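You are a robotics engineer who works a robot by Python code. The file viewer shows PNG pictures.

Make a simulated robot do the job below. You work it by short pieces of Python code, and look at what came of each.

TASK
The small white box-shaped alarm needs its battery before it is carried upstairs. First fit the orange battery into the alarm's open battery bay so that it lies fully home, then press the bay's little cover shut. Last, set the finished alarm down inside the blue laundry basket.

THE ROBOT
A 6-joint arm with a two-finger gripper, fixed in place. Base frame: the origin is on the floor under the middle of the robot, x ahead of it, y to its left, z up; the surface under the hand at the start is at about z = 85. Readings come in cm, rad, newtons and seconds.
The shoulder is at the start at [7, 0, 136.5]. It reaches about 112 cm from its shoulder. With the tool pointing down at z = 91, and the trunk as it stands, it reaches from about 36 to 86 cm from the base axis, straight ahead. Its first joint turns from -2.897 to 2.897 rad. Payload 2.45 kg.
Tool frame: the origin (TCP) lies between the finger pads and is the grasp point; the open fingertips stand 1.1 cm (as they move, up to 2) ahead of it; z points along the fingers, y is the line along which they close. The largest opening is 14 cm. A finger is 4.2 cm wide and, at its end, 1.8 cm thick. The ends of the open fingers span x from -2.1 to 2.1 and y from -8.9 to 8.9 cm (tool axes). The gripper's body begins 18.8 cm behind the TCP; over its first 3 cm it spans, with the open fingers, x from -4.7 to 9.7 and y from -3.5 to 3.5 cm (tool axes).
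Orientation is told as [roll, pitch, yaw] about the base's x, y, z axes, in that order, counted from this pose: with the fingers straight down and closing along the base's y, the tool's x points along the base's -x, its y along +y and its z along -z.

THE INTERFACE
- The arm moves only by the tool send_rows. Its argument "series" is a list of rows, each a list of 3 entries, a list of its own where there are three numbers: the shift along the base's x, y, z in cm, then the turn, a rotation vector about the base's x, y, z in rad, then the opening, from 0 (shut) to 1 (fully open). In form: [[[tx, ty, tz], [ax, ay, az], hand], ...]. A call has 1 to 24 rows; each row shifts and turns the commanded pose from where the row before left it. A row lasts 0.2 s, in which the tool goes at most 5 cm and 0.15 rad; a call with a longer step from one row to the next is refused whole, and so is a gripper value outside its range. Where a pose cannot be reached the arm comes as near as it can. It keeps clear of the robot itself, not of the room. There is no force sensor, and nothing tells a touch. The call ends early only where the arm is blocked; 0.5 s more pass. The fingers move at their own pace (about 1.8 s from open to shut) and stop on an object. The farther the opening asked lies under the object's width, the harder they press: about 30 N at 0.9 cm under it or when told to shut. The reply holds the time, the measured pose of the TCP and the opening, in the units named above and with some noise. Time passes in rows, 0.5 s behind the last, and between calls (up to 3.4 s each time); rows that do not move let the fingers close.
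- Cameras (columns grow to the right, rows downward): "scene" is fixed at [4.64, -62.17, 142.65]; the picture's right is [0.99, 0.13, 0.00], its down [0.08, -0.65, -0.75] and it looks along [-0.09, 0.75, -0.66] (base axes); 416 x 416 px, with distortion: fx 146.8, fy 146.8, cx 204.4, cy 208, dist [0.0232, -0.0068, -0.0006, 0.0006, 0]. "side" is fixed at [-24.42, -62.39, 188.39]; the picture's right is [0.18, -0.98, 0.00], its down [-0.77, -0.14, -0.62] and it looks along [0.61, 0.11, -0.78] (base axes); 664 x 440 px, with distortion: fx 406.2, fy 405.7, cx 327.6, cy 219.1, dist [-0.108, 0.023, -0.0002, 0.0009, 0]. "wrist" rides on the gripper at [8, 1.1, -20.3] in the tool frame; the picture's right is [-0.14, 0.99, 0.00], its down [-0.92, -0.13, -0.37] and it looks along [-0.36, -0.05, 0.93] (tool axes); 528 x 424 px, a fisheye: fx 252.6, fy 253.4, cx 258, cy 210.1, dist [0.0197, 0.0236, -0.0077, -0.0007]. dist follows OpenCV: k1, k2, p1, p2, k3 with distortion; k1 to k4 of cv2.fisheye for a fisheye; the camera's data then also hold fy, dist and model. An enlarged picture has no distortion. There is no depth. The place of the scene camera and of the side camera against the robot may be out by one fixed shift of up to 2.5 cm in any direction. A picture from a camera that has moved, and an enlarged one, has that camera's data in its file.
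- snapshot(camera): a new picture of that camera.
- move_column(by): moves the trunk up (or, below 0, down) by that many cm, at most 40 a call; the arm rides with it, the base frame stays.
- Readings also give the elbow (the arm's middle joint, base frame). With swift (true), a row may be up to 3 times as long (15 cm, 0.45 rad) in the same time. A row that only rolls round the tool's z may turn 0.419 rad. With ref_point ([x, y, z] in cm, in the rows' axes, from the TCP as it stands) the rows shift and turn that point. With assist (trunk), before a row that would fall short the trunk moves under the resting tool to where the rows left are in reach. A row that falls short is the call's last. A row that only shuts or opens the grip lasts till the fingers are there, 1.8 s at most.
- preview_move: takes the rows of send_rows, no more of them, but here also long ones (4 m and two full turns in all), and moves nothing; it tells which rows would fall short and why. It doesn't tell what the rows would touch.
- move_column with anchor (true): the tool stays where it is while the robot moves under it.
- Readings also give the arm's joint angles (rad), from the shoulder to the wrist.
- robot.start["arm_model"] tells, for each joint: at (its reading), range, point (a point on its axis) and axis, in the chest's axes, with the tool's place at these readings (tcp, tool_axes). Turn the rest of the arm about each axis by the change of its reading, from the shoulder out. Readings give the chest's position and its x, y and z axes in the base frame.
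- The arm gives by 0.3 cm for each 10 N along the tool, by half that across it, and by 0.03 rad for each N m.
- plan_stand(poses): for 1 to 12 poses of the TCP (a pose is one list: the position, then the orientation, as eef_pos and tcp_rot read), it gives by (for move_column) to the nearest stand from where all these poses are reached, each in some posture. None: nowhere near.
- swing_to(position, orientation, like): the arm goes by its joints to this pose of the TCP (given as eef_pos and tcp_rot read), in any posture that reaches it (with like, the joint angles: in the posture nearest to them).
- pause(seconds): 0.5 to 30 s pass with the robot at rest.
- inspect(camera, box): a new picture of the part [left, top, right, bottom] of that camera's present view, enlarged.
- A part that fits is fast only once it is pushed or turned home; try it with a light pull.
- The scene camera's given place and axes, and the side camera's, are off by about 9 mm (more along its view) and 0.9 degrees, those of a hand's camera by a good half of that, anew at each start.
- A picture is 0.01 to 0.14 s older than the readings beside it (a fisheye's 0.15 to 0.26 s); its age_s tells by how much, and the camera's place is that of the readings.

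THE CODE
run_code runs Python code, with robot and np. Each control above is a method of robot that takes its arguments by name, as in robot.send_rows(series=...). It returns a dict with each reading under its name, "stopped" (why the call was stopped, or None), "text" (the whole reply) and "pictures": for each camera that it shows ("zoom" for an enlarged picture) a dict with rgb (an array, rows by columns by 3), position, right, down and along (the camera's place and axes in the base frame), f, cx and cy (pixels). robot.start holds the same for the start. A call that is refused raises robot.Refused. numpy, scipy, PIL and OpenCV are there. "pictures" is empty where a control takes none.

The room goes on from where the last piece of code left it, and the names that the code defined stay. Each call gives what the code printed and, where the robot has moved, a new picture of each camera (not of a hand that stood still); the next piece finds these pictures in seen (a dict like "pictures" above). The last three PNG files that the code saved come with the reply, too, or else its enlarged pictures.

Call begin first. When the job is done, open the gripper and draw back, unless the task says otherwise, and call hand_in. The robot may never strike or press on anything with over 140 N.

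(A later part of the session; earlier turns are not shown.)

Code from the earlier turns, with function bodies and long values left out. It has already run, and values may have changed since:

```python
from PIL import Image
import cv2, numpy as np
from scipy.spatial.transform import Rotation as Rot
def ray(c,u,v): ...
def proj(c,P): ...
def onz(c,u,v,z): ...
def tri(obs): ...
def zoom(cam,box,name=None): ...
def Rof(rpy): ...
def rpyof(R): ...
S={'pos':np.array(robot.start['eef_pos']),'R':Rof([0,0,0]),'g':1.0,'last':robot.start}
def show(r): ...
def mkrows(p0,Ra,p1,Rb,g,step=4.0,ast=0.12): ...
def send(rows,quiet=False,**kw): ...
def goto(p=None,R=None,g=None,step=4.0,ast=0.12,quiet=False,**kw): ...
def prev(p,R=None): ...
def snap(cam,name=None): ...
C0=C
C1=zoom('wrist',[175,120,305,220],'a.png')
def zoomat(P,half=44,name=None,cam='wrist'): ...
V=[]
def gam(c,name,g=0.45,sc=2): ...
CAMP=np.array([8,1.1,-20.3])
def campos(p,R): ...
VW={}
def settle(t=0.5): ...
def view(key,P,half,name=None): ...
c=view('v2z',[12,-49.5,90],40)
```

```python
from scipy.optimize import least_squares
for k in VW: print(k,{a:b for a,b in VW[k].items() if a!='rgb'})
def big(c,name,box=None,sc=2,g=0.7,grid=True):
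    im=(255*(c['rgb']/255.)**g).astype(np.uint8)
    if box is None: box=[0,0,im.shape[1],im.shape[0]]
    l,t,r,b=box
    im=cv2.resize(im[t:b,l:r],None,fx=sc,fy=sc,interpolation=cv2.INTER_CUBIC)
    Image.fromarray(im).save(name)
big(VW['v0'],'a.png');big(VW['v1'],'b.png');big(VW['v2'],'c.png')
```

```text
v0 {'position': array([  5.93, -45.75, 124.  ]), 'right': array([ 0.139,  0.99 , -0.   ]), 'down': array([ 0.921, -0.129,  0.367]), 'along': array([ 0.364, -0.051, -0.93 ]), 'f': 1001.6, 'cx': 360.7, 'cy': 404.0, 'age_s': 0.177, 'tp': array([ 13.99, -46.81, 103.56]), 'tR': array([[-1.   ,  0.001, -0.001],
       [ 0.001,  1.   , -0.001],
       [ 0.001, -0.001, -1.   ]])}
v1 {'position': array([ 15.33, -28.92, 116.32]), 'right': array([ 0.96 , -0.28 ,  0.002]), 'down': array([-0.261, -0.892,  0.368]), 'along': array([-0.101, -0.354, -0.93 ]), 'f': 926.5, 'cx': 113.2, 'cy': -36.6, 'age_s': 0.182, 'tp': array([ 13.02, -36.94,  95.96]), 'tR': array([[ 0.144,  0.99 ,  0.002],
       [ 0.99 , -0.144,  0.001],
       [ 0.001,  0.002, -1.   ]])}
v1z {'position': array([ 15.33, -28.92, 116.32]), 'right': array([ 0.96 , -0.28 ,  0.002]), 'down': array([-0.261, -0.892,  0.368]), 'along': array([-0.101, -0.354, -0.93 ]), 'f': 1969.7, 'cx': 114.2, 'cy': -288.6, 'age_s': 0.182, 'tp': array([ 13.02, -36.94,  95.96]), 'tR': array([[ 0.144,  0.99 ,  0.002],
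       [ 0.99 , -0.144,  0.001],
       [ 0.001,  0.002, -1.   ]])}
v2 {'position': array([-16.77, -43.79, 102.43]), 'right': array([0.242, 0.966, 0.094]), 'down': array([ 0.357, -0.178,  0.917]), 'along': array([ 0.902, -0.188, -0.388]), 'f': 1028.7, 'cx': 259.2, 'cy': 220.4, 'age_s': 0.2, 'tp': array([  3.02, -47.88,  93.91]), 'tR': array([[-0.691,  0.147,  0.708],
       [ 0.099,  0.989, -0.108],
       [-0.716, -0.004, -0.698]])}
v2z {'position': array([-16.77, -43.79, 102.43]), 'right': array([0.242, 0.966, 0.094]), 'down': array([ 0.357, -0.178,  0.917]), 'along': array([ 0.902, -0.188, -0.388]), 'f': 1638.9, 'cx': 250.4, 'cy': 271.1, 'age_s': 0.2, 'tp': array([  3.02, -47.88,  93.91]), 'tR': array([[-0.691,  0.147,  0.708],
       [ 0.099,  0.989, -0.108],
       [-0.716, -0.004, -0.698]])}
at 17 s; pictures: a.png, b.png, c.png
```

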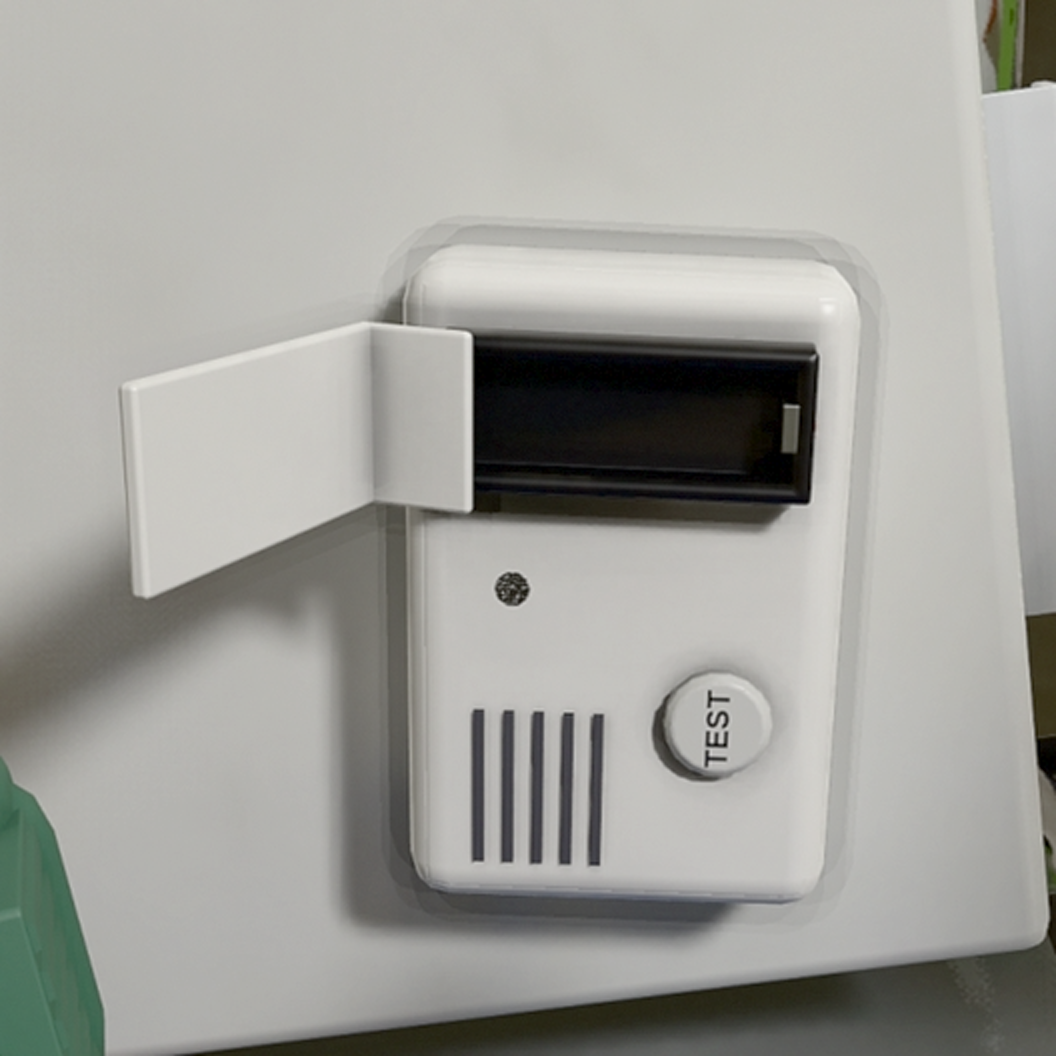

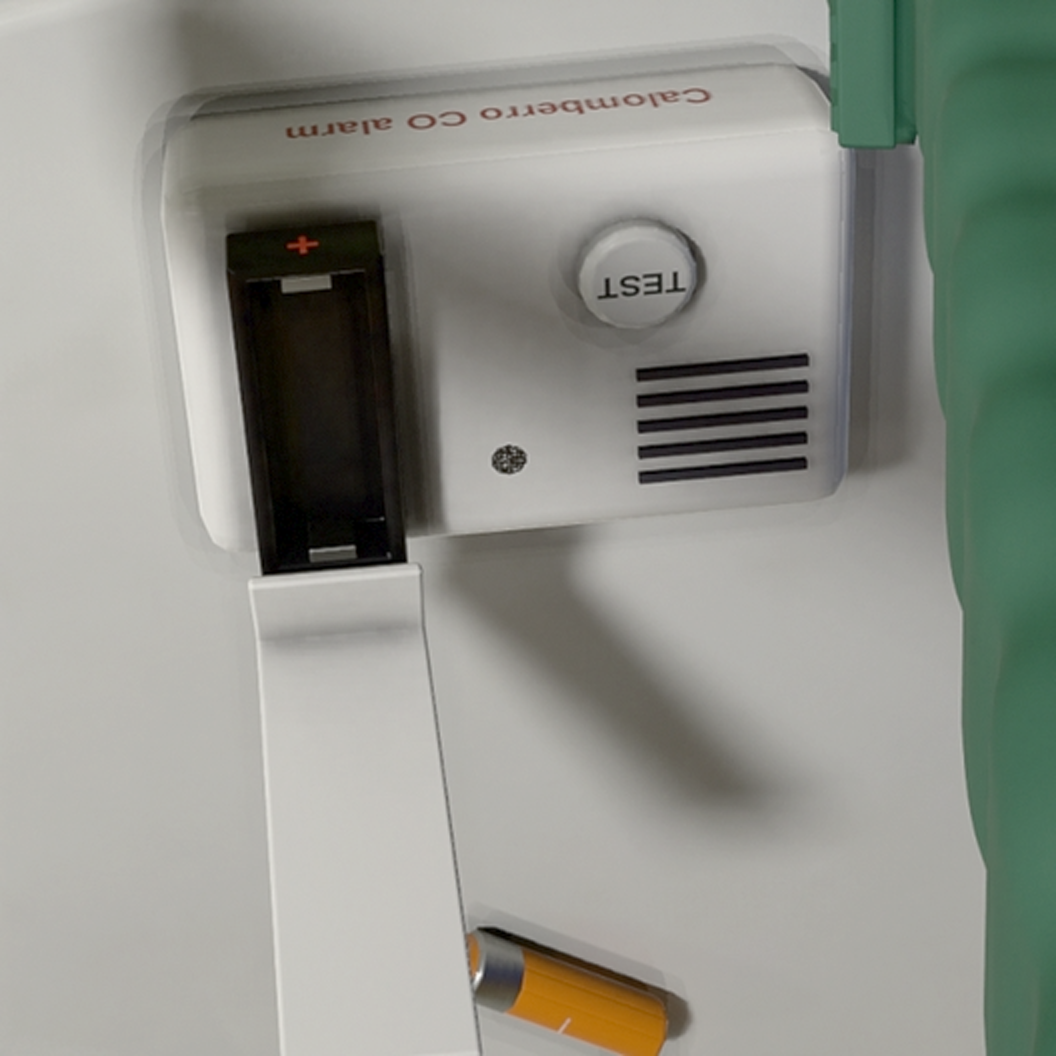

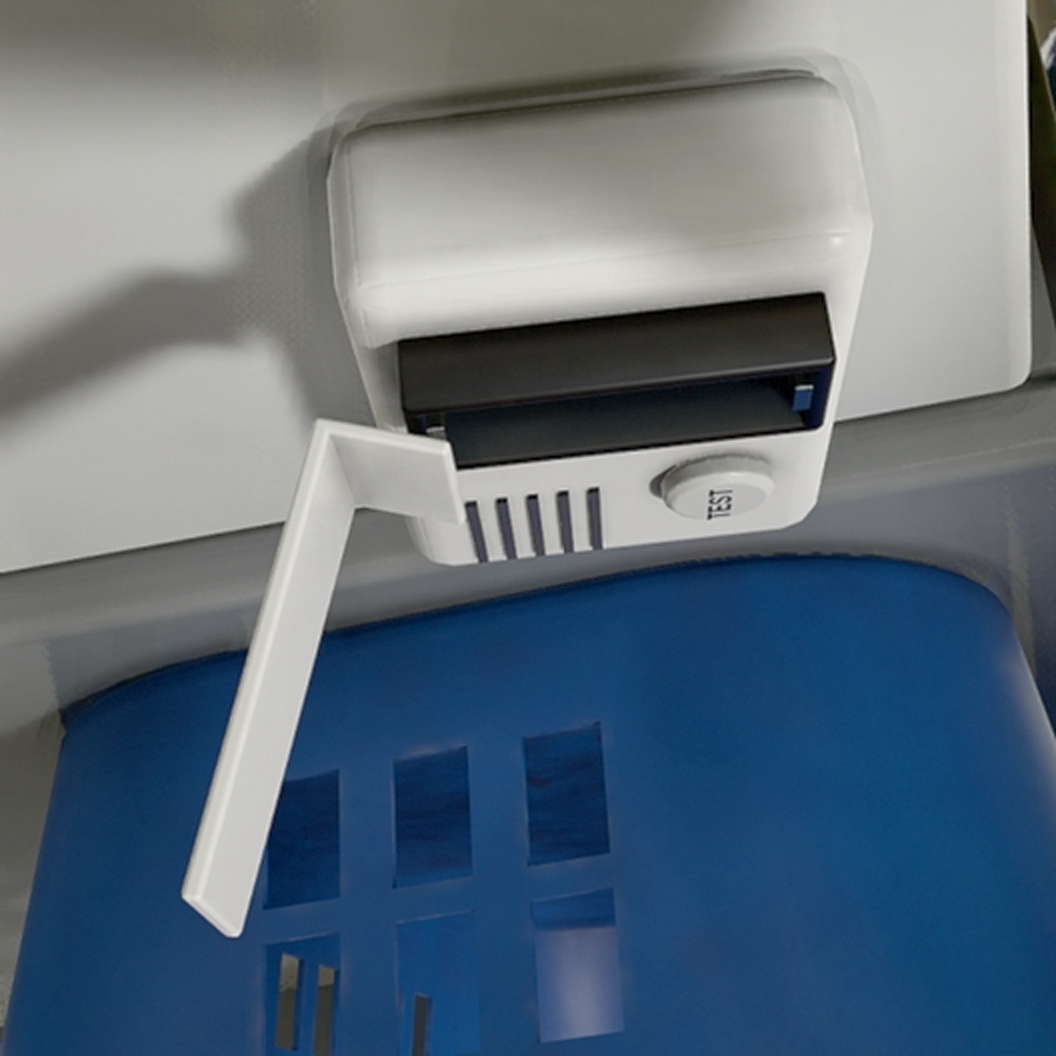

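```python
def h2(p,sc=2): return ((p[0]+.5)/sc-.5,(p[1]+.5)/sc-.5)
OBS=[]
def add(view,sc,**pts):
    for k,p in pts.items(): OBS.append((view,k,h2(p,sc)))
add('v0',2,LED=(512,589),T=(718,728),g5a=(598,716),g5b=(594,864),g1a=(478,711),g1b=(478,860),tipm=(128,386),tipp=(140,596),lipm=(470,334),lipp=(470,511),bendm=(367,324),bmp=(817,355),bpp=(809,503),cpm=(784,405),cpp=(782,452))
add('v1',2,LED=(509,459),T=(641,286),g5a=(637,376),g5b=(808,360),g1a=(639,478),g1b=(807,464),lipm=(250,582),lipp=(420,567),bmp=(228,272),bpp=(384,257),cpm=(282,293),cpp=(331,289))
add('v2',2,T=(721,504),g5a=(593,490),g5b=(597,548),g1a=(472,504),g1b=(484,561),tipm=(190,897),tipp=(232,935),lipm=(449,445),lipp=(464,521),bendm=(322,423),bmp=(834,359),bpp=(823,427),cpm=(796,387),cpp=(793,411))
VW['C0']=C0;VW['C1']=C1
add('C0',1,T=(387,309),LED=(331.5,273),tipm=(260,262),tipp=(260,305))
add('C1',1,T=(391,315),LED=(333,276),tipm=(254,216),tipp=(254,269))
CAL=np.zeros(6)
def cal(c,x=None):
    x=CAL if x is None else x
    M=np.stack([c['right'],c['down'],c['along']],1); U,_,Vt=np.linalg.svd(M); M=U@Vt
    d=dict(c); d['position']=np.array(c['position'])+M@x[:3]; M2=M@Rot.from_rotvec(x[3:]).as_matrix()
    d['right'],d['down'],d['along']=M2.T
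    return d
def BA(verbose=True):
    global CAL,PT
    names=sorted({o[1] for o in OBS}); 
    P0=np.array([tri([(cal(VW[v]),*p) for v,k,p in OBS if k==n])[0] for n in names])
    def res(x):
        cs={v:cal(VW[v],x[:6]) for v in {o[0] for o in OBS}}; P=x[6:].reshape(-1,3)
        r=[ (proj(cs[v],P[names.index(k)])[0]-p)*1000/cs[v]['f'] for v,k,p in OBS]
        return np.concatenate(r+[x[:3]/0.4,x[3:6]/0.008])
    s=least_squares(res,np.r_[CAL,P0.ravel()],loss='soft_l1',f_scale=1.5)
    CAL=s.x[:6]; PT=dict(zip(names,s.x[6:].reshape(-1,3)))
    r=res(s.x)[:-6].reshape(-1,2)
    cov=np.linalg.inv(s.jac.T@s.jac)
    print('CAL',CAL,'sd',np.sqrt(np.diag(cov))[:6],'rms',np.sqrt((r**2).mean()))
    if verbose:
        for n in names: print(n,PT[n])
        for v in sorted({o[0] for o in OBS}): print(v,np.mean([rr for o,rr in zip(OBS,r) if o[0]==v],0), np.abs([rr for o,rr in zip(OBS,r) if o[0]==v]).max())
BA()
```

```text
CAL [-0.007 -0.194  0.352  0.006  0.009  0.005] sd [0.039 0.048 0.14  0.001 0.001 0.002] rms 0.7441282403620676
LED [ 14.655 -50.44   88.516]
T [ 17.583 -47.1    89.203]
bendm [  9.544 -51.831  89.909]
bmp [ 11.112 -44.53   89.748]
bpp [ 13.603 -44.973  89.746]
cpm [ 11.853 -45.175  89.747]
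cpp [ 12.64  -45.314  89.782]
g1a [ 16.794 -51.419  88.646]
g1b [ 19.722 -51.968  88.666]
g5a [ 17.2   -49.275  88.646]
g5b [ 20.119 -49.813  88.658]
lipm [  9.873 -50.084  90.483]
lipp [ 12.733 -50.618  90.526]
tipm [  9.182 -53.986  96.493]
tipp [ 12.026 -54.5    96.516]
C0 [0.435 1.291] 1.7297292557832993
C1 [-0.683 -2.522] 3.20030327232013
v0 [0.49  0.062] 1.0047616349847766
v1 [ 0.012 -0.014] 0.8713762472623952
v2 [-0.495  0.042] 1.2800284211414854
at 17 s; pictures: none, as the robot has not moved
```

```python
ya=-0.186
U=np.array([np.cos(ya),np.sin(ya),0]);Vv=np.array([-np.sin(ya),np.cos(ya),0]);Z=np.array([0,0,1.])
O=(PT['bmp']+PT['bpp'])/2;O[2]=0
def toA(p): p=np.array(p)-O; return np.array([p@U,p@Vv,p[2]])
def frA(u,v,z): return O+u*U+v*Vv+z*Z
for n in PT: print(n,toA(PT[n]))
def onplane(c,u,v,p0,n):
    o,d=ray(c,u,v); return o+d*((p0-o)@n)/(d@n)
c=cal(VW['v1z'])
print('v1z')
for n,p in dict(cp_out_m=(345,171),cp_out_p=(450,163),cp_in_m=(347,200),cp_in_p=(452,192),cm_in_m=(406,747),cm_in_p=(503,739),cm_out_m=(408,773),cm_out_p=(505,765),inner_pp=(524,152),inner_mp=(268,176),inner_mm=(335,786),inner_pm=(578,765),out_m=(304,798),out_p=(611,772),out_mp=(231,155),out_pp=(563,122)).items():
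    print(n,toA(onz(c,*h2(p),89.76)))
print('cm bottom',[toA(onplane(c,*h2(p),frA(0,-5.45,0),Vv)) for p in [(402,688),(497,680)]])
print('floor line',[toA(onplane(c,*h2(p),frA(0,-5.75,0),Vv)) for p in [(525,684),(562,681)]])
c=cal(VW['v2z'])
print('v2z')
for n,p in dict(top_mm=(317,498),top_mp=(1005,412),bot_mm=(307,382),bot_mp=(988,306)).items():
    print(n,toA(onplane(c,*h2(p),frA(-1.27,0,0),U)))
for n,p in dict(cm_l=(356,523),cm_r=(382,520),cp_l=(942,455),cp_r=(968,452)).items():
    print(n,toA(onplane(c,*h2(p),frA(-0.4,0,0),U)))
for n,p in dict(bend_o=(178,507),bend_i=(203,530),lip_b=(392,545),lip_t=(385,566)).items():
    print(n,toA(onplane(c,*h2(p),frA(-1.47,0,0),U)))
c=cal(VW['v0'])
for n,p in dict(mm=(405,290),mp=(858,310),pm=(412,850),pp=(825,870),xm=(640,250),xp=(620,897)).items():
    print(n,toA(onz(c,*h2(p),87.8)))
print('table corner',tri([(cal(C1),485,388),(cal(C0),479,357),(cal(VW['v0']),*h2((1047,945))),(cal(VW['v2']),*h2((1030,385)))]))
```

```text
LED [ 3.31  -5.165 88.516]
T [ 5.569 -1.342 89.203]
bendm [-1.455 -7.478 89.909]
bmp [-1.265 -0.013 89.748]
bpp [ 1.265  0.013 89.746]
cpm [-0.417 -0.509 89.747]
cpp [ 0.381 -0.5   89.782]
g1a [ 5.593 -5.732 88.646]
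g1b [ 8.572 -5.73  88.666]
g5a [ 5.596 -3.55  88.646]
g5b [ 8.564 -3.539 88.658]
lipm [-1.456 -5.7   90.483]
lipp [ 1.454 -5.696 90.526]
tipm [-1.413 -9.663 96.493]
tipp [ 1.477 -9.642 96.516]
v1z
cp_out_m [-0.409 -0.236 89.76 ]
cp_out_p [ 0.401 -0.25  89.76 ]
cp_in_m [-0.416 -0.496 89.76 ]
cp_in_p [ 0.396 -0.51  89.76 ]
cm_in_m [-0.391 -5.742 89.76 ]
cm_in_p [ 0.406 -5.748 89.76 ]
cm_out_m [-0.397 -6.007 89.76 ]
cm_out_p [ 0.404 -6.013 89.76 ]
inner_pp [ 0.975 -0.213 89.76 ]
inner_mp [-1.003 -0.217 89.76 ]
inner_mm [-1.006 -6.074 89.76 ]
inner_pm [ 1.001 -6.078 89.76 ]
out_m [-1.271 -6.168 89.76 ]
out_p [ 1.267 -6.179 89.76 ]
out_mp [-1.268 -0.001 89.76 ]
out_pp [ 1.291  0.02  89.76 ]
cm bottom [array([-0.38 , -5.45 , 89.388]), array([ 0.407, -5.45 , 89.393])]
floor line [array([ 0.641, -5.75 , 89.106]), array([ 0.951, -5.75 , 89.11 ])]
v2z
top_mm [-1.27  -6.31  89.819]
top_mp [-1.27   0.017 89.752]
bot_mm [-1.27  -6.309 88.636]
bot_mp [-1.27   0.037 88.663]
cm_l [-0.4   -6.026 89.729]
cm_r [-0.4   -5.78  89.729]
cp_l [-0.4   -0.494 89.723]
cp_r [-0.4   -0.249 89.723]
bend_o [-1.47  -7.562 89.84 ]
bend_i [-1.47  -7.35  90.096]
lip_b [-1.47  -5.661 90.455]
lip_t [-1.47  -5.742 90.651]
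mm [-1.77  -7.137 87.8  ]
mp [-1.78   0.764 87.8  ]
pm [ 8.77  -7.122 87.8  ]
pp [ 8.857  0.871 87.8  ]
xm [-2.625 -3.076 87.8  ]
xp [ 9.593 -3.087 87.8  ]
table corner (array([ 24.924, -40.982,  84.948]), [0.2, 0.18, 0.09, 0.09])
at 17 s; pictures: none, as the robot has not moved
```

```python
goto([3,-47,103],Rof([0,0,-0.15]))
goto([6,-60,101],Rof([0,0,-0.6]),g=0.3)
settle(1.0)
view('b0',[12.5,-67.5,85.7],22,'a.png'); big(VW['b0'],'a.png')
zoom('scene',[150,230,330,410],'b.png')
```

```text
t 19.4 pos [3.24, -46.87, 103.11] rot [-0.002, -0.001, -0.151] w 14.02 stopped None q [1.653, 0.613, 0.0, 2.094, 0.002, 0.435, -1.504] elbow [4.69, -27.11, 168.16] trunk [-17.5, 5.5]
t 21.0 pos [6.32, -59.8, 101.05] rot [0.002, 0.003, -0.598] w 4.19 stopped None q [1.583, 0.84, 0.0, 1.656, -0.002, 0.649, -0.983] elbow [6.7, -33.63, 161.5] trunk [-17.5, 5.5]
at 22 s; pictures: scene, wrist, side, a.png, b.png
```

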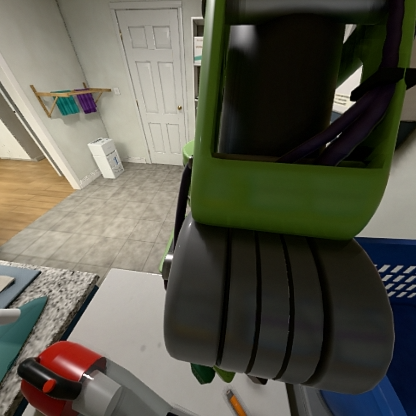

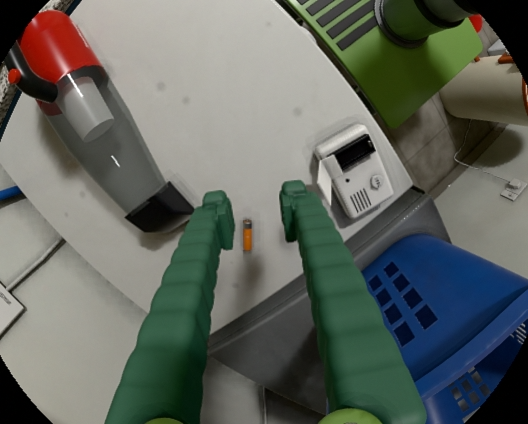

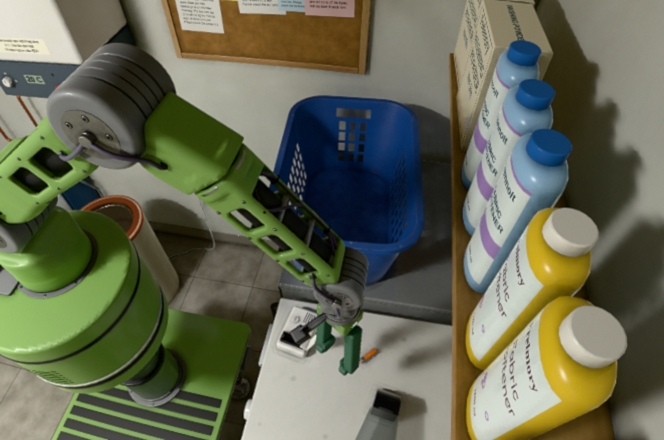

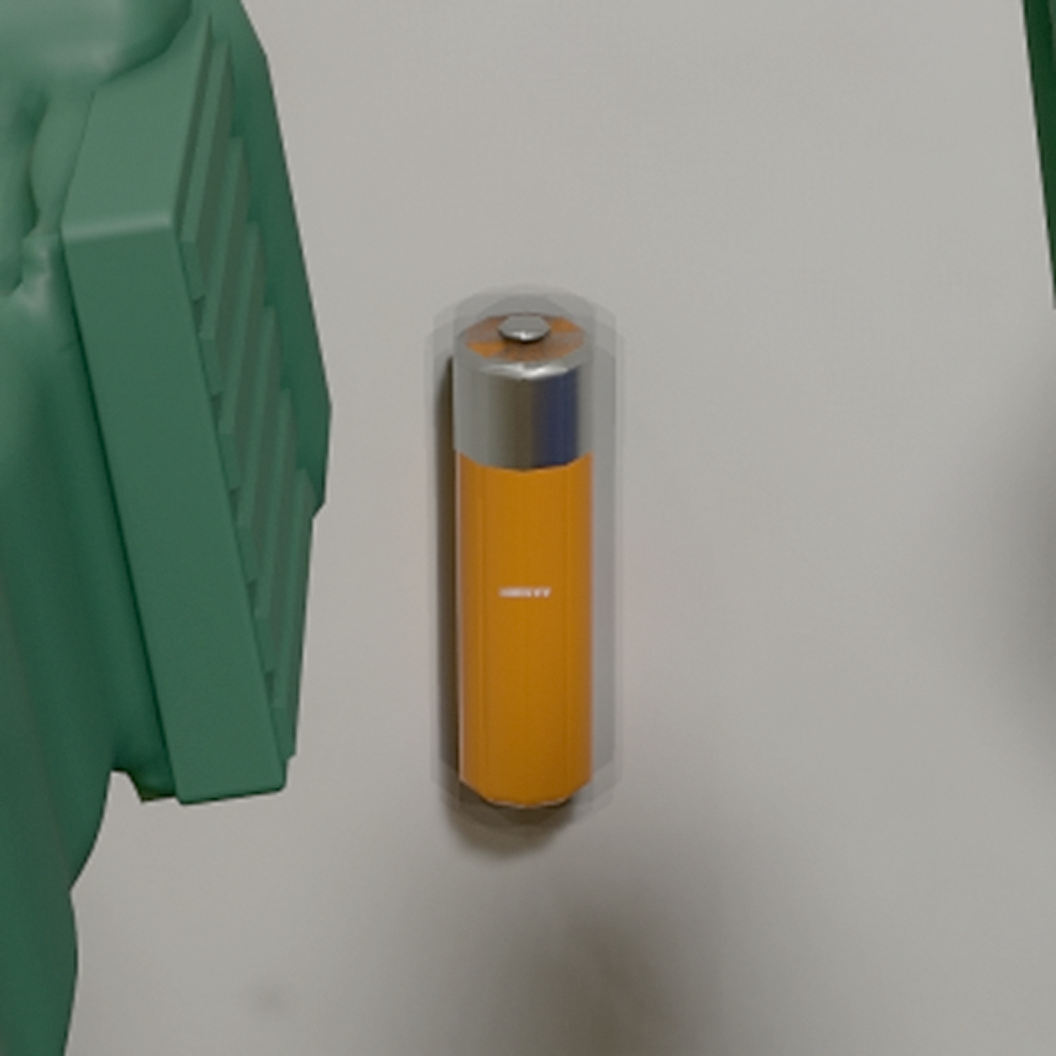

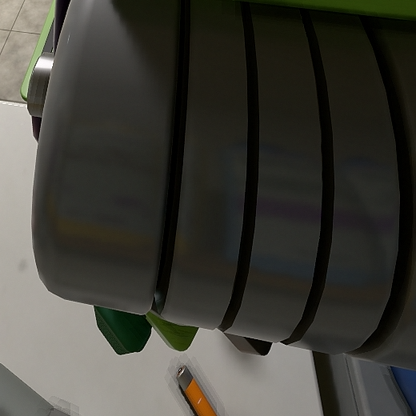

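```python
c=cal(VW['b0'])
print('nub',tri([(c,*h2((524,328))),(cal(V[2]),329,176)]))
print('label',tri([(c,*h2((525,593))),(cal(V[2]),268,273),(cal(VW['v1']),*h2((565,1026)))]))
zc=85.72
nub=onz(c,*h2((524,328)),zc); 
l1,r1=onz(c,*h2((456,450)),zc),onz(c,*h2((592,452)),zc)
l2,r2=onz(c,*h2((461,780)),zc),onz(c,*h2((591,778)),zc)
l0,r0=onz(c,*h2((455,342)),zc),onz(c,*h2((592,342)),zc)
print(nub,np.linalg.norm(l1-r1),np.linalg.norm(l2-r2))
m0,m2=(l0+r0)/2,(l2+r2)/2
print(m0,m2,np.linalg.norm(m0-m2),np.linalg.norm(nub-m2),np.arctan2(*(m0-m2)[1::-1]))
print('top of minus end',onz(c,*h2((526,806)),zc+.68),'label',onz(c,*h2((525,593)),zc+.72))
zoom('side',[300,310,400,390],'b.png')
zoom('wrist',[190,160,330,270],'c.png')
```

```text
nub (array([ 10.409, -65.197,  86.627]), [0.02, 0.02])
label (array([ 12.364, -67.128,  86.668]), [0.09, 0.11, 0.08])
[ 10.665 -65.468  85.72 ] 1.3413519939303 1.326480952340015
[ 10.77  -65.574  85.72 ] [ 14.339 -68.881  85.72 ] 4.865932790101907 5.014829109395289 2.39417545124384
top of minus end [ 14.29  -68.812  86.4  ] label [ 12.522 -67.17   86.44 ]
at 22 s; pictures: b.png, c.png
```

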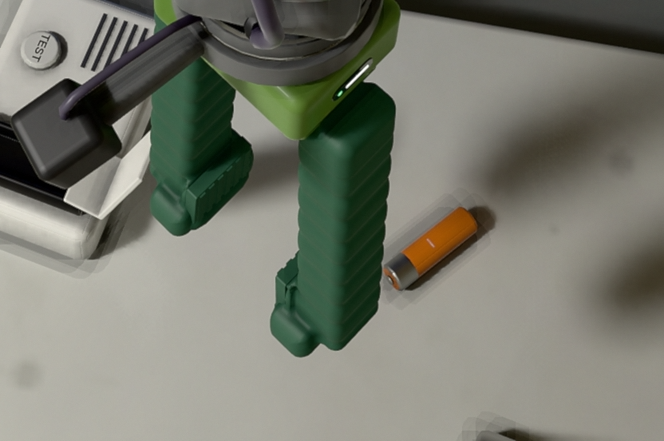

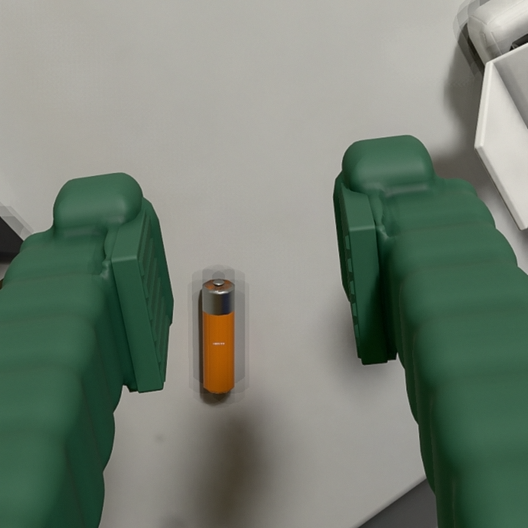

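```python
BC=np.array([12.5,-67.18,85.7]); byaw=2.394-np.pi
goto([4,-45,108],Rof([0,0,-0.9]),g=0.1)
prev([4,-42,130],Rof([0,0,-np.pi/2]))
goto([4,-42,130],Rof([0,0,-np.pi/2]))
settle(0.5)
F0=zoomat([4,-42,130],36,cam='scene'); big(F0,'a.png',g=0.6); F0['tp']=np.array(S['last']['eef_pos']);F0['tR']=Rof(S['last']['tcp_rot'])
c=zoom('wrist',[215,165,305,255]); big(c,'b.png',g=0.7)
```

```text
t 23.6 pos [4.1, -45.04, 107.95] rot [-0.006, 0.001, -0.902] w 1.4 stopped None q [1.632, 0.48, 0.0, 2.152, -0.009, 0.506, -0.723] elbow [5.71, -22.73, 171.47] trunk [-17.5, 5.5]
every row is in reach
t 25.3 pos [4.05, -41.94, 129.92] rot [-0.001, 0.0, -1.57] w 1.4 stopped None q [1.639, 0.066, 0.0, 2.03, -0.002, 1.044, -0.066] elbow [6.69, -6.98, 177.64] trunk [-17.5, 5.5]
at 26 s; pictures: scene, wrist, side, a.png, b.png
```

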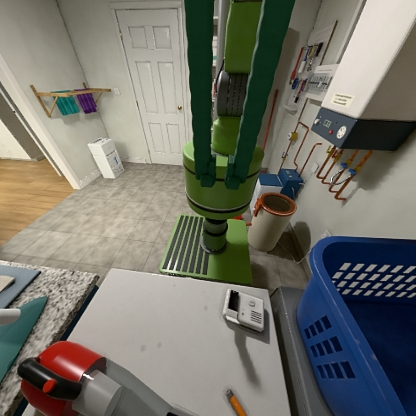

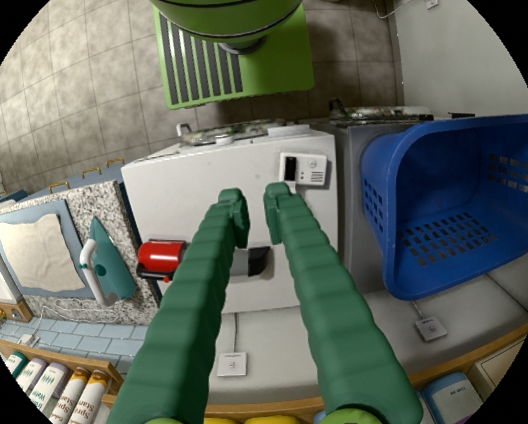

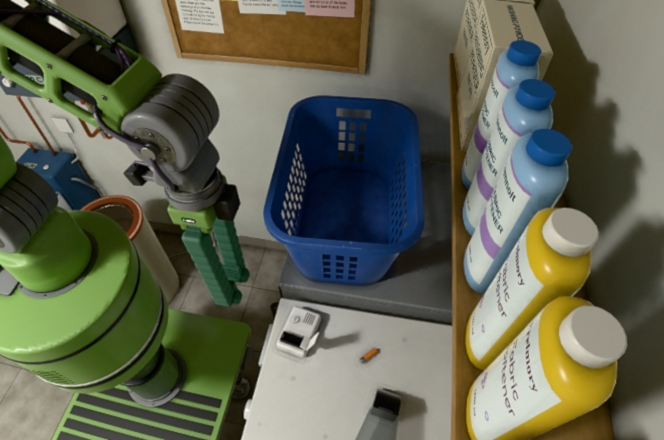

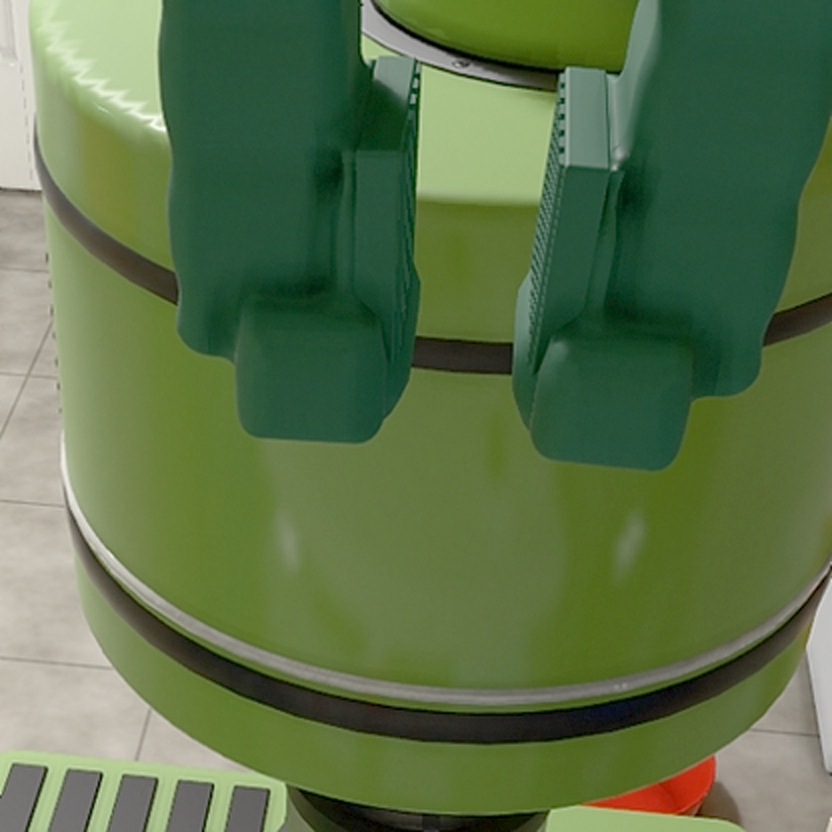

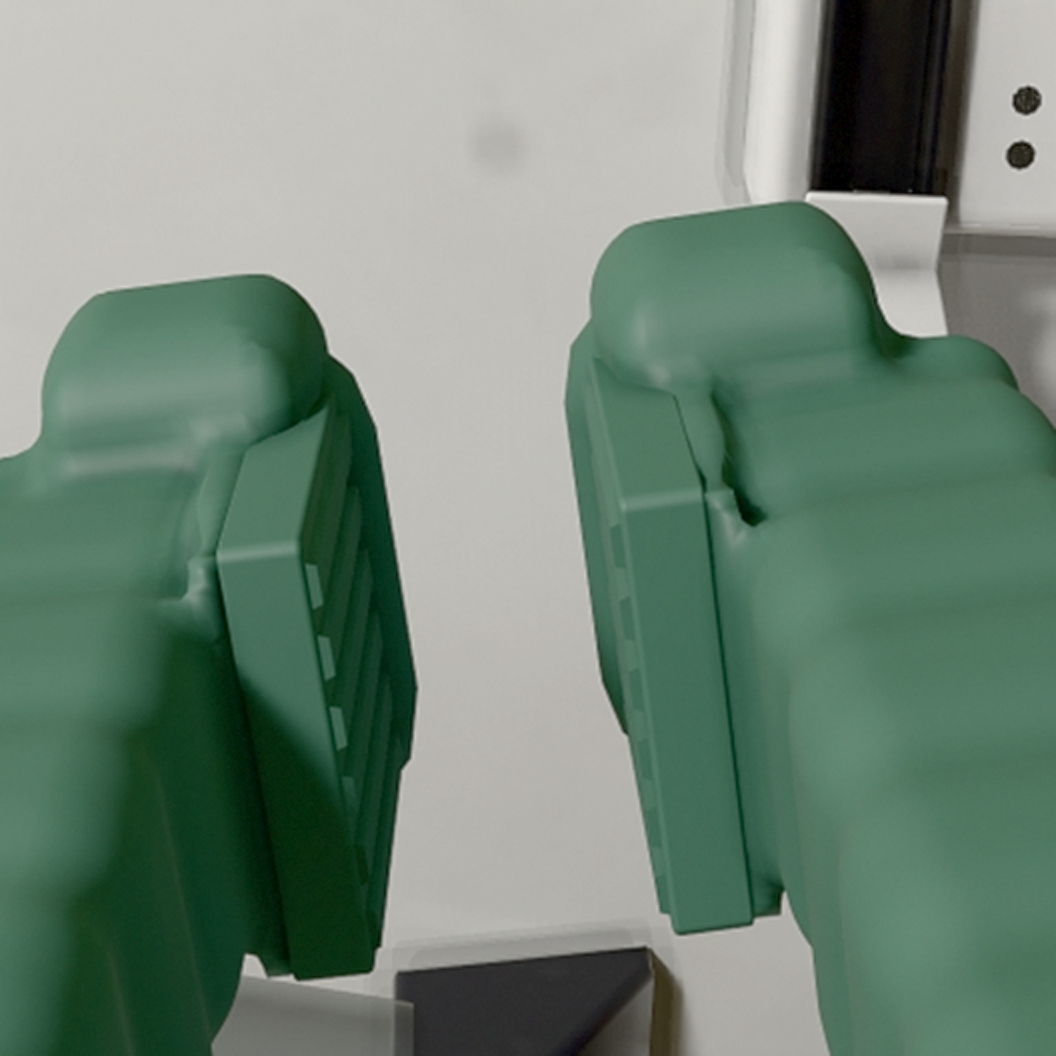

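```python
Rx=lambda a:Rot.from_rotvec([a,0,0]).as_matrix()
Ry=lambda a:Rot.from_rotvec([0,a,0]).as_matrix()
Rz=lambda a:Rot.from_rotvec([0,0,a]).as_matrix()
Ra=Rx(-0.56)@Rof([0,0,-np.pi/2])
prev([4.6,-46,132],Ra)
goto([4.6,-46,132],Ra); settle()
def fs(name):
    c=zoomat(S['last']['eef_pos'],40,cam='scene'); big(c,name,g=0.6); c['tp']=np.array(S['last']['eef_pos']);c['tR']=Rof(S['last']['tcp_rot']); return c
F1=fs('a.png')
Rb=Ra@Rz(-np.pi/2)
prev([4.6,-46,132],Rb)
goto(None,Rb); settle(); F2=fs('b.png')
Rc=Rb@Ry(0.5)
prev([4.6,-46,132],Rc)
```

```text
would fall short: row 1 (row 1: the arm would meet the robot's body; short by 0.7 cm and 0.087 rad; the last pose is in reach with the trunk moved by 5.0 cm; with assist the robot looks for a place from which the rows are in reach)
t 27.3 pos [4.54, -45.35, 131.67] rot [0.002, -0.479, -1.572] w 1.4 stopped None q [1.651, -0.178, 0.0, 2.34, 0.075, 0.503, -0.136] elbow [7.23, 3.6, 177.96] trunk [-17.5, 5.5]
would fall short: row 1 (row 1: the arm would meet the robot's body; short by 0.0 cm and 1.187 rad; the last pose is in reach with the trunk moved by 5.0 cm; with assist the robot looks for a place from which the rows are in reach)
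t 29.0 pos [4.72, -45.16, 131.75] rot [-0.263, -0.416, -1.062] w 1.4 stopped None q [1.609, -0.185, 0.0, 2.349, -0.042, 0.49, -0.459] elbow [7.2, 3.52, 178.19] trunk [-17.5, 5.5]
every row is in reach
at 30 s; pictures: scene, wrist, side, a.png, b.png
```

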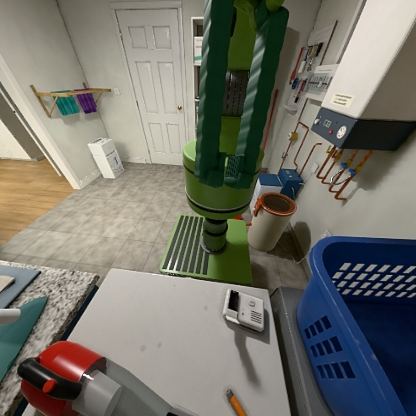

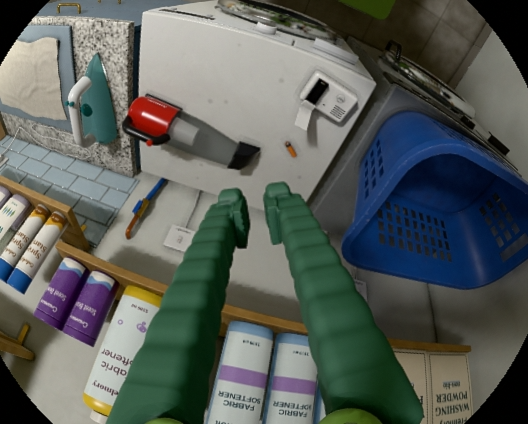

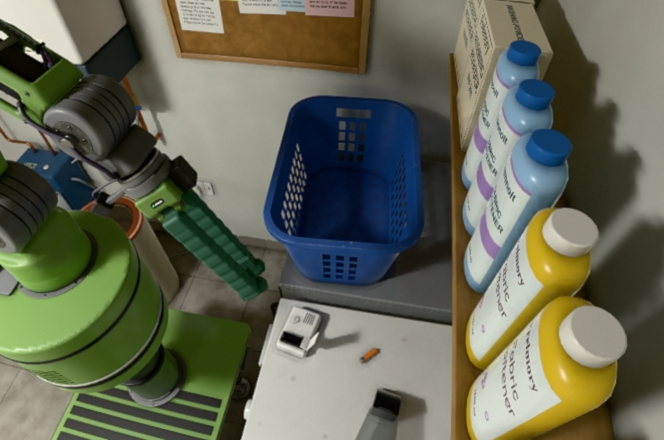

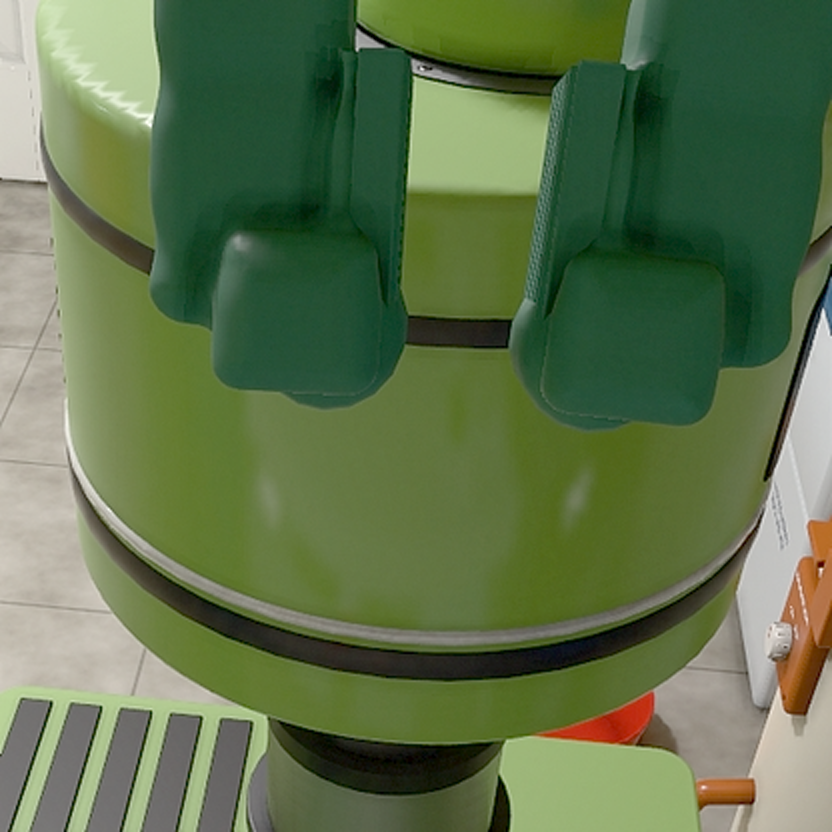

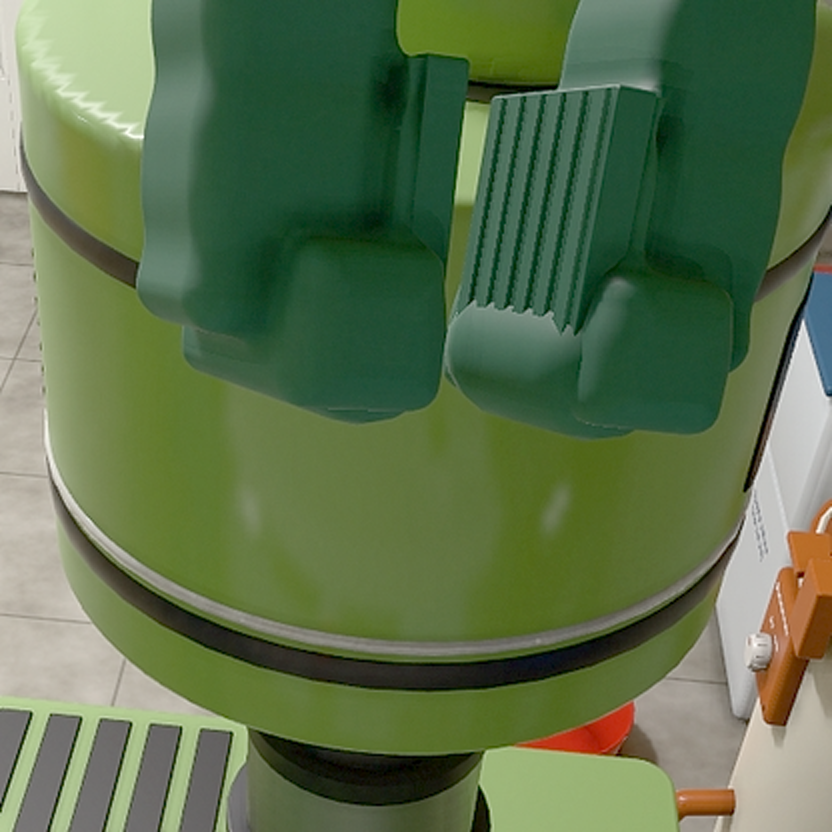

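```python
def meas(): r=S['last']; return np.array(r['eef_pos']),Rof(r['tcp_rot'])
def sync(): S['pos'],S['R']=meas()
_send=send
def send(rows,quiet=False,**kw):
    r=None
    for i in range(0,len(rows),24):
        r=_send(rows[i:i+24],quiet=True,**kw)
        p,R=meas()
        if r['stopped'] or 'short' in r['text'] or np.linalg.norm(p-S['pos'])>1.5 or Rot.from_matrix(R@S['R'].T).magnitude()>0.06:
            print('NOT REACHED',r['text']); sync(); raise RuntimeError('move fell short')
    if not quiet: show(r)
    return r
def move(p=None,R=None,g=None,step=4.0,ast=0.12,quiet=False,**kw):
    # relative to the measured pose
    p0,Ra=meas(); sync()
    p=p0 if p is None else np.array(p,float); R=Ra if R is None else R; g=S['g'] if g is None else g
    return send(mkrows(p0,Ra,p,R,g,step,ast),quiet=quiet,**kw)
def fine(p,R,n=3,tol=0.03,atol=0.003):
    for i in range(n):
        settle(); q,Q=meas()
        if np.linalg.norm(q-p)<tol and Rot.from_matrix(R@Q.T).magnitude()<atol: break
        move(p,R,quiet=True)
    settle(); q,Q=meas(); print('fine err',q-p,Rot.from_matrix(Q@R.T).as_rotvec(),'w',S['last']['width'])
sync()
move([4,-45,120],Rof([0,0,byaw]),g=0.22)
move([5,-52,103],Rof([0,0,byaw]))
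move([8,-61,101])
move([9.5,-63,92])
RB=Rof([0,0,byaw])
move([BC[0],BC[1],91],RB,step=2); fine(np.array([BC[0],BC[1],91]),RB)
c=view('b1',BC,30); big(c,'a.png')
```

```text
t 31.2 pos [4.01, -45.04, 119.93] rot [0.004, -0.002, -0.746] w 3.12 stopped None q [1.641, 0.264, 0.0, 2.072, 0.005, 0.806, -0.897] elbow [6.13, -14.69, 175.56] trunk [-17.5, 5.5]
t 32.7 pos [5.0, -51.83, 102.77] rot [0.0, 0.007, -0.748] w 3.12 stopped None q [1.607, 0.689, 0.0, 1.929, -0.01, 0.529, -0.85] elbow [5.82, -29.56, 166.09] trunk [-17.5, 5.5]
t 33.7 pos [7.92, -61.1, 101.22] rot [0.0, 0.01, -0.748] w 3.12 stopped None q [1.552, 0.862, 0.0, 1.602, -0.009, 0.686, -0.796] elbow [7.68, -34.3, 160.59] trunk [-17.5, 5.5]
t 34.7 pos [9.7, -63.12, 92.13] rot [0.0, 0.008, -0.748] w 3.12 stopped None q [1.527, 1.058, 0.0, 1.482, -0.009, 0.607, -0.771] elbow [8.58, -38.25, 153.37] trunk [-17.5, 5.5]
t 35.7 pos [12.36, -67.13, 91.09] rot [-0.005, 0.001, -0.747] w 3.12 stopped None q [1.489, 1.148, 0.0, 1.299, -0.007, 0.691, -0.737] elbow [10.43, -39.33, 149.84] trunk [-17.5, 5.5]
fine err [-0.06  0.1   0.05] [-0.006  0.004  0.001] w 3.12
at 39 s; pictures: scene, wrist, side, a.png
```

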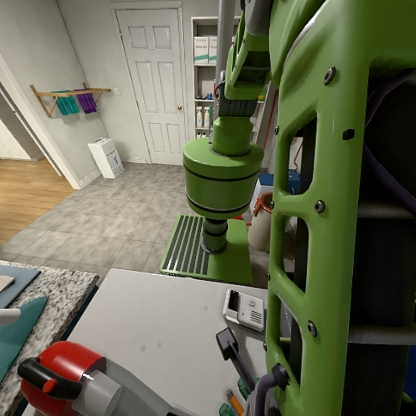

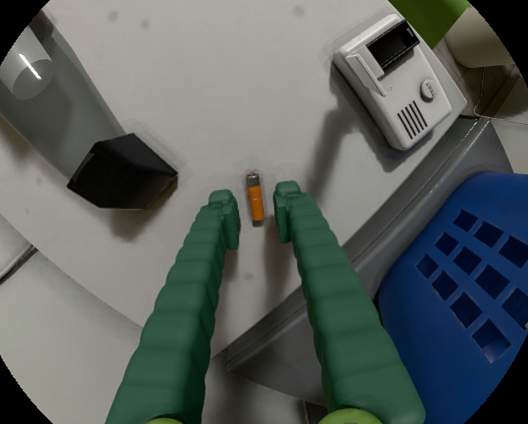

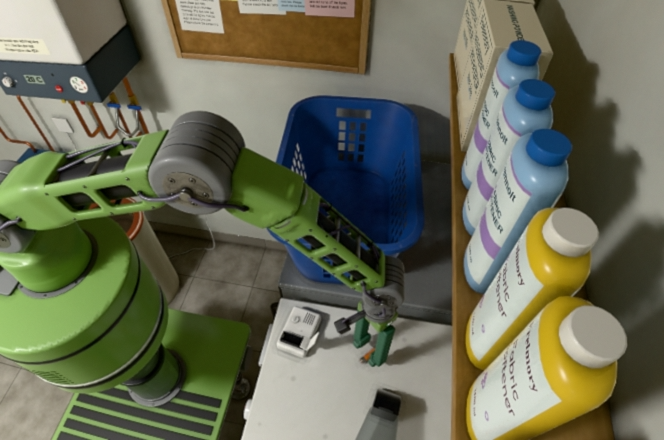

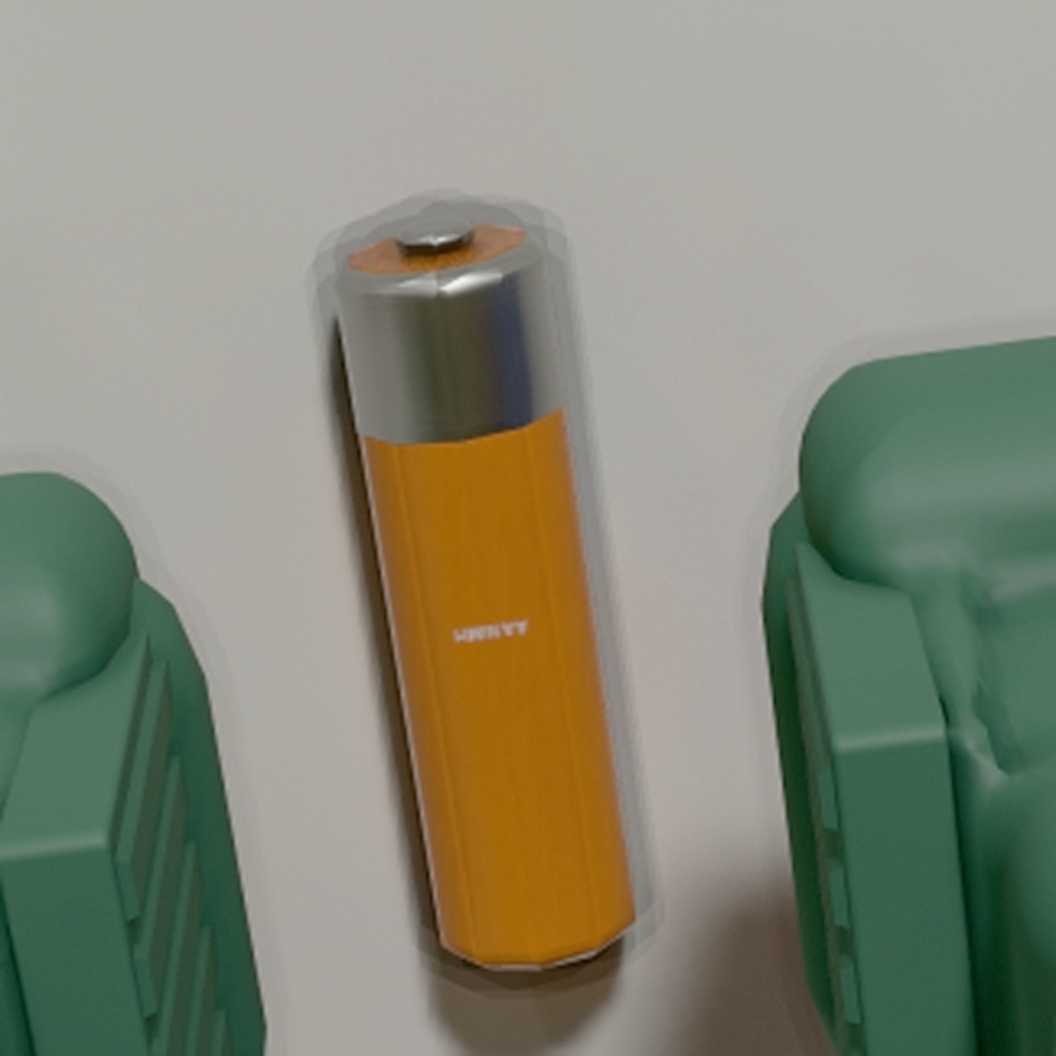

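```python
c=cal(VW['b1']); zc=85.7
def totool(P,c): return c['tR'].T@(np.array(P)-c['tp'])
pts={k:onz(c,*h2(p),zc) for k,p in dict(nub=(434,232),l0=(338,272),r0=(540,245),l2=(441,945),r2=(636,918)).items()}
m0=(pts['l0']+pts['r0'])/2;m2=(pts['l2']+pts['r2'])/2
print(pts['nub'],m0,m2,np.linalg.norm(pts['l2']-pts['r2']),np.linalg.norm(pts['nub']-m2),np.arctan2(*(m0-m2)[1::-1]))
BC=(pts['nub']+m2)/2; print(BC,totool(BC,c))
move([BC[0],BC[1],87.8],RB,step=1)
fine(np.array([BC[0],BC[1],87.7]),RB,n=2)
sync()
for i in range(7):
    r=send([[[0,0,-0.1],[0,0,0],S['g']],[[0,0,0],[0,0,0],S['g']]],quiet=True)
    print(round(S['pos'][2],2),r['eef_pos'],r['tcp_rot'],r['width'])
    if r['eef_pos'][2]-S['pos'][2]>0.2: break
c=view('b2',BC,30); big(c,'a.png')
zoom('side',[340,325,410,385],'b.png')
```

```text
[ 10.707 -65.497  85.7  ] [ 10.842 -65.614  85.7  ] [ 14.359 -68.898  85.7  ] 1.3698384228089788 4.9899159466681775 2.39062380500316
[ 12.533 -67.197  85.7  ] [-0.143  0.015  5.35 ]
t 40.5 pos [12.46, -67.08, 87.89] rot [0.003, -0.005, -0.75] w 3.12 stopped None q [1.492, 1.21, 0.0, 1.264, 0.009, 0.667, -0.75] elbow [10.25, -40.35, 147.34] trunk [-17.5, 5.5]
fine err [-0.113 -0.093 -0.19 ] [-0.004 -0.006 -0.002] w 3.12
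87.41 [12.4, -67.24, 87.45] [0.002, -0.006, -0.75] 3.12
87.31 [12.42, -67.22, 87.3] [0.002, -0.006, -0.75] 3.12
87.21 [12.39, -67.26, 87.33] [0.002, -0.006, -0.75] 3.12
87.11 [12.64, -67.3, 87.07] [0.002, -0.006, -0.75] 3.12
87.01 [12.42, -67.32, 86.96] [0.002, -0.007, -0.746] 3.12
86.91 [12.41, -67.33, 86.91] [0.001, -0.005, -0.749] 3.12
86.81 [12.42, -67.26, 86.93] [0.001, -0.006, -0.749] 3.12
at 47 s; pictures: scene, wrist, side, a.png, b.png
```

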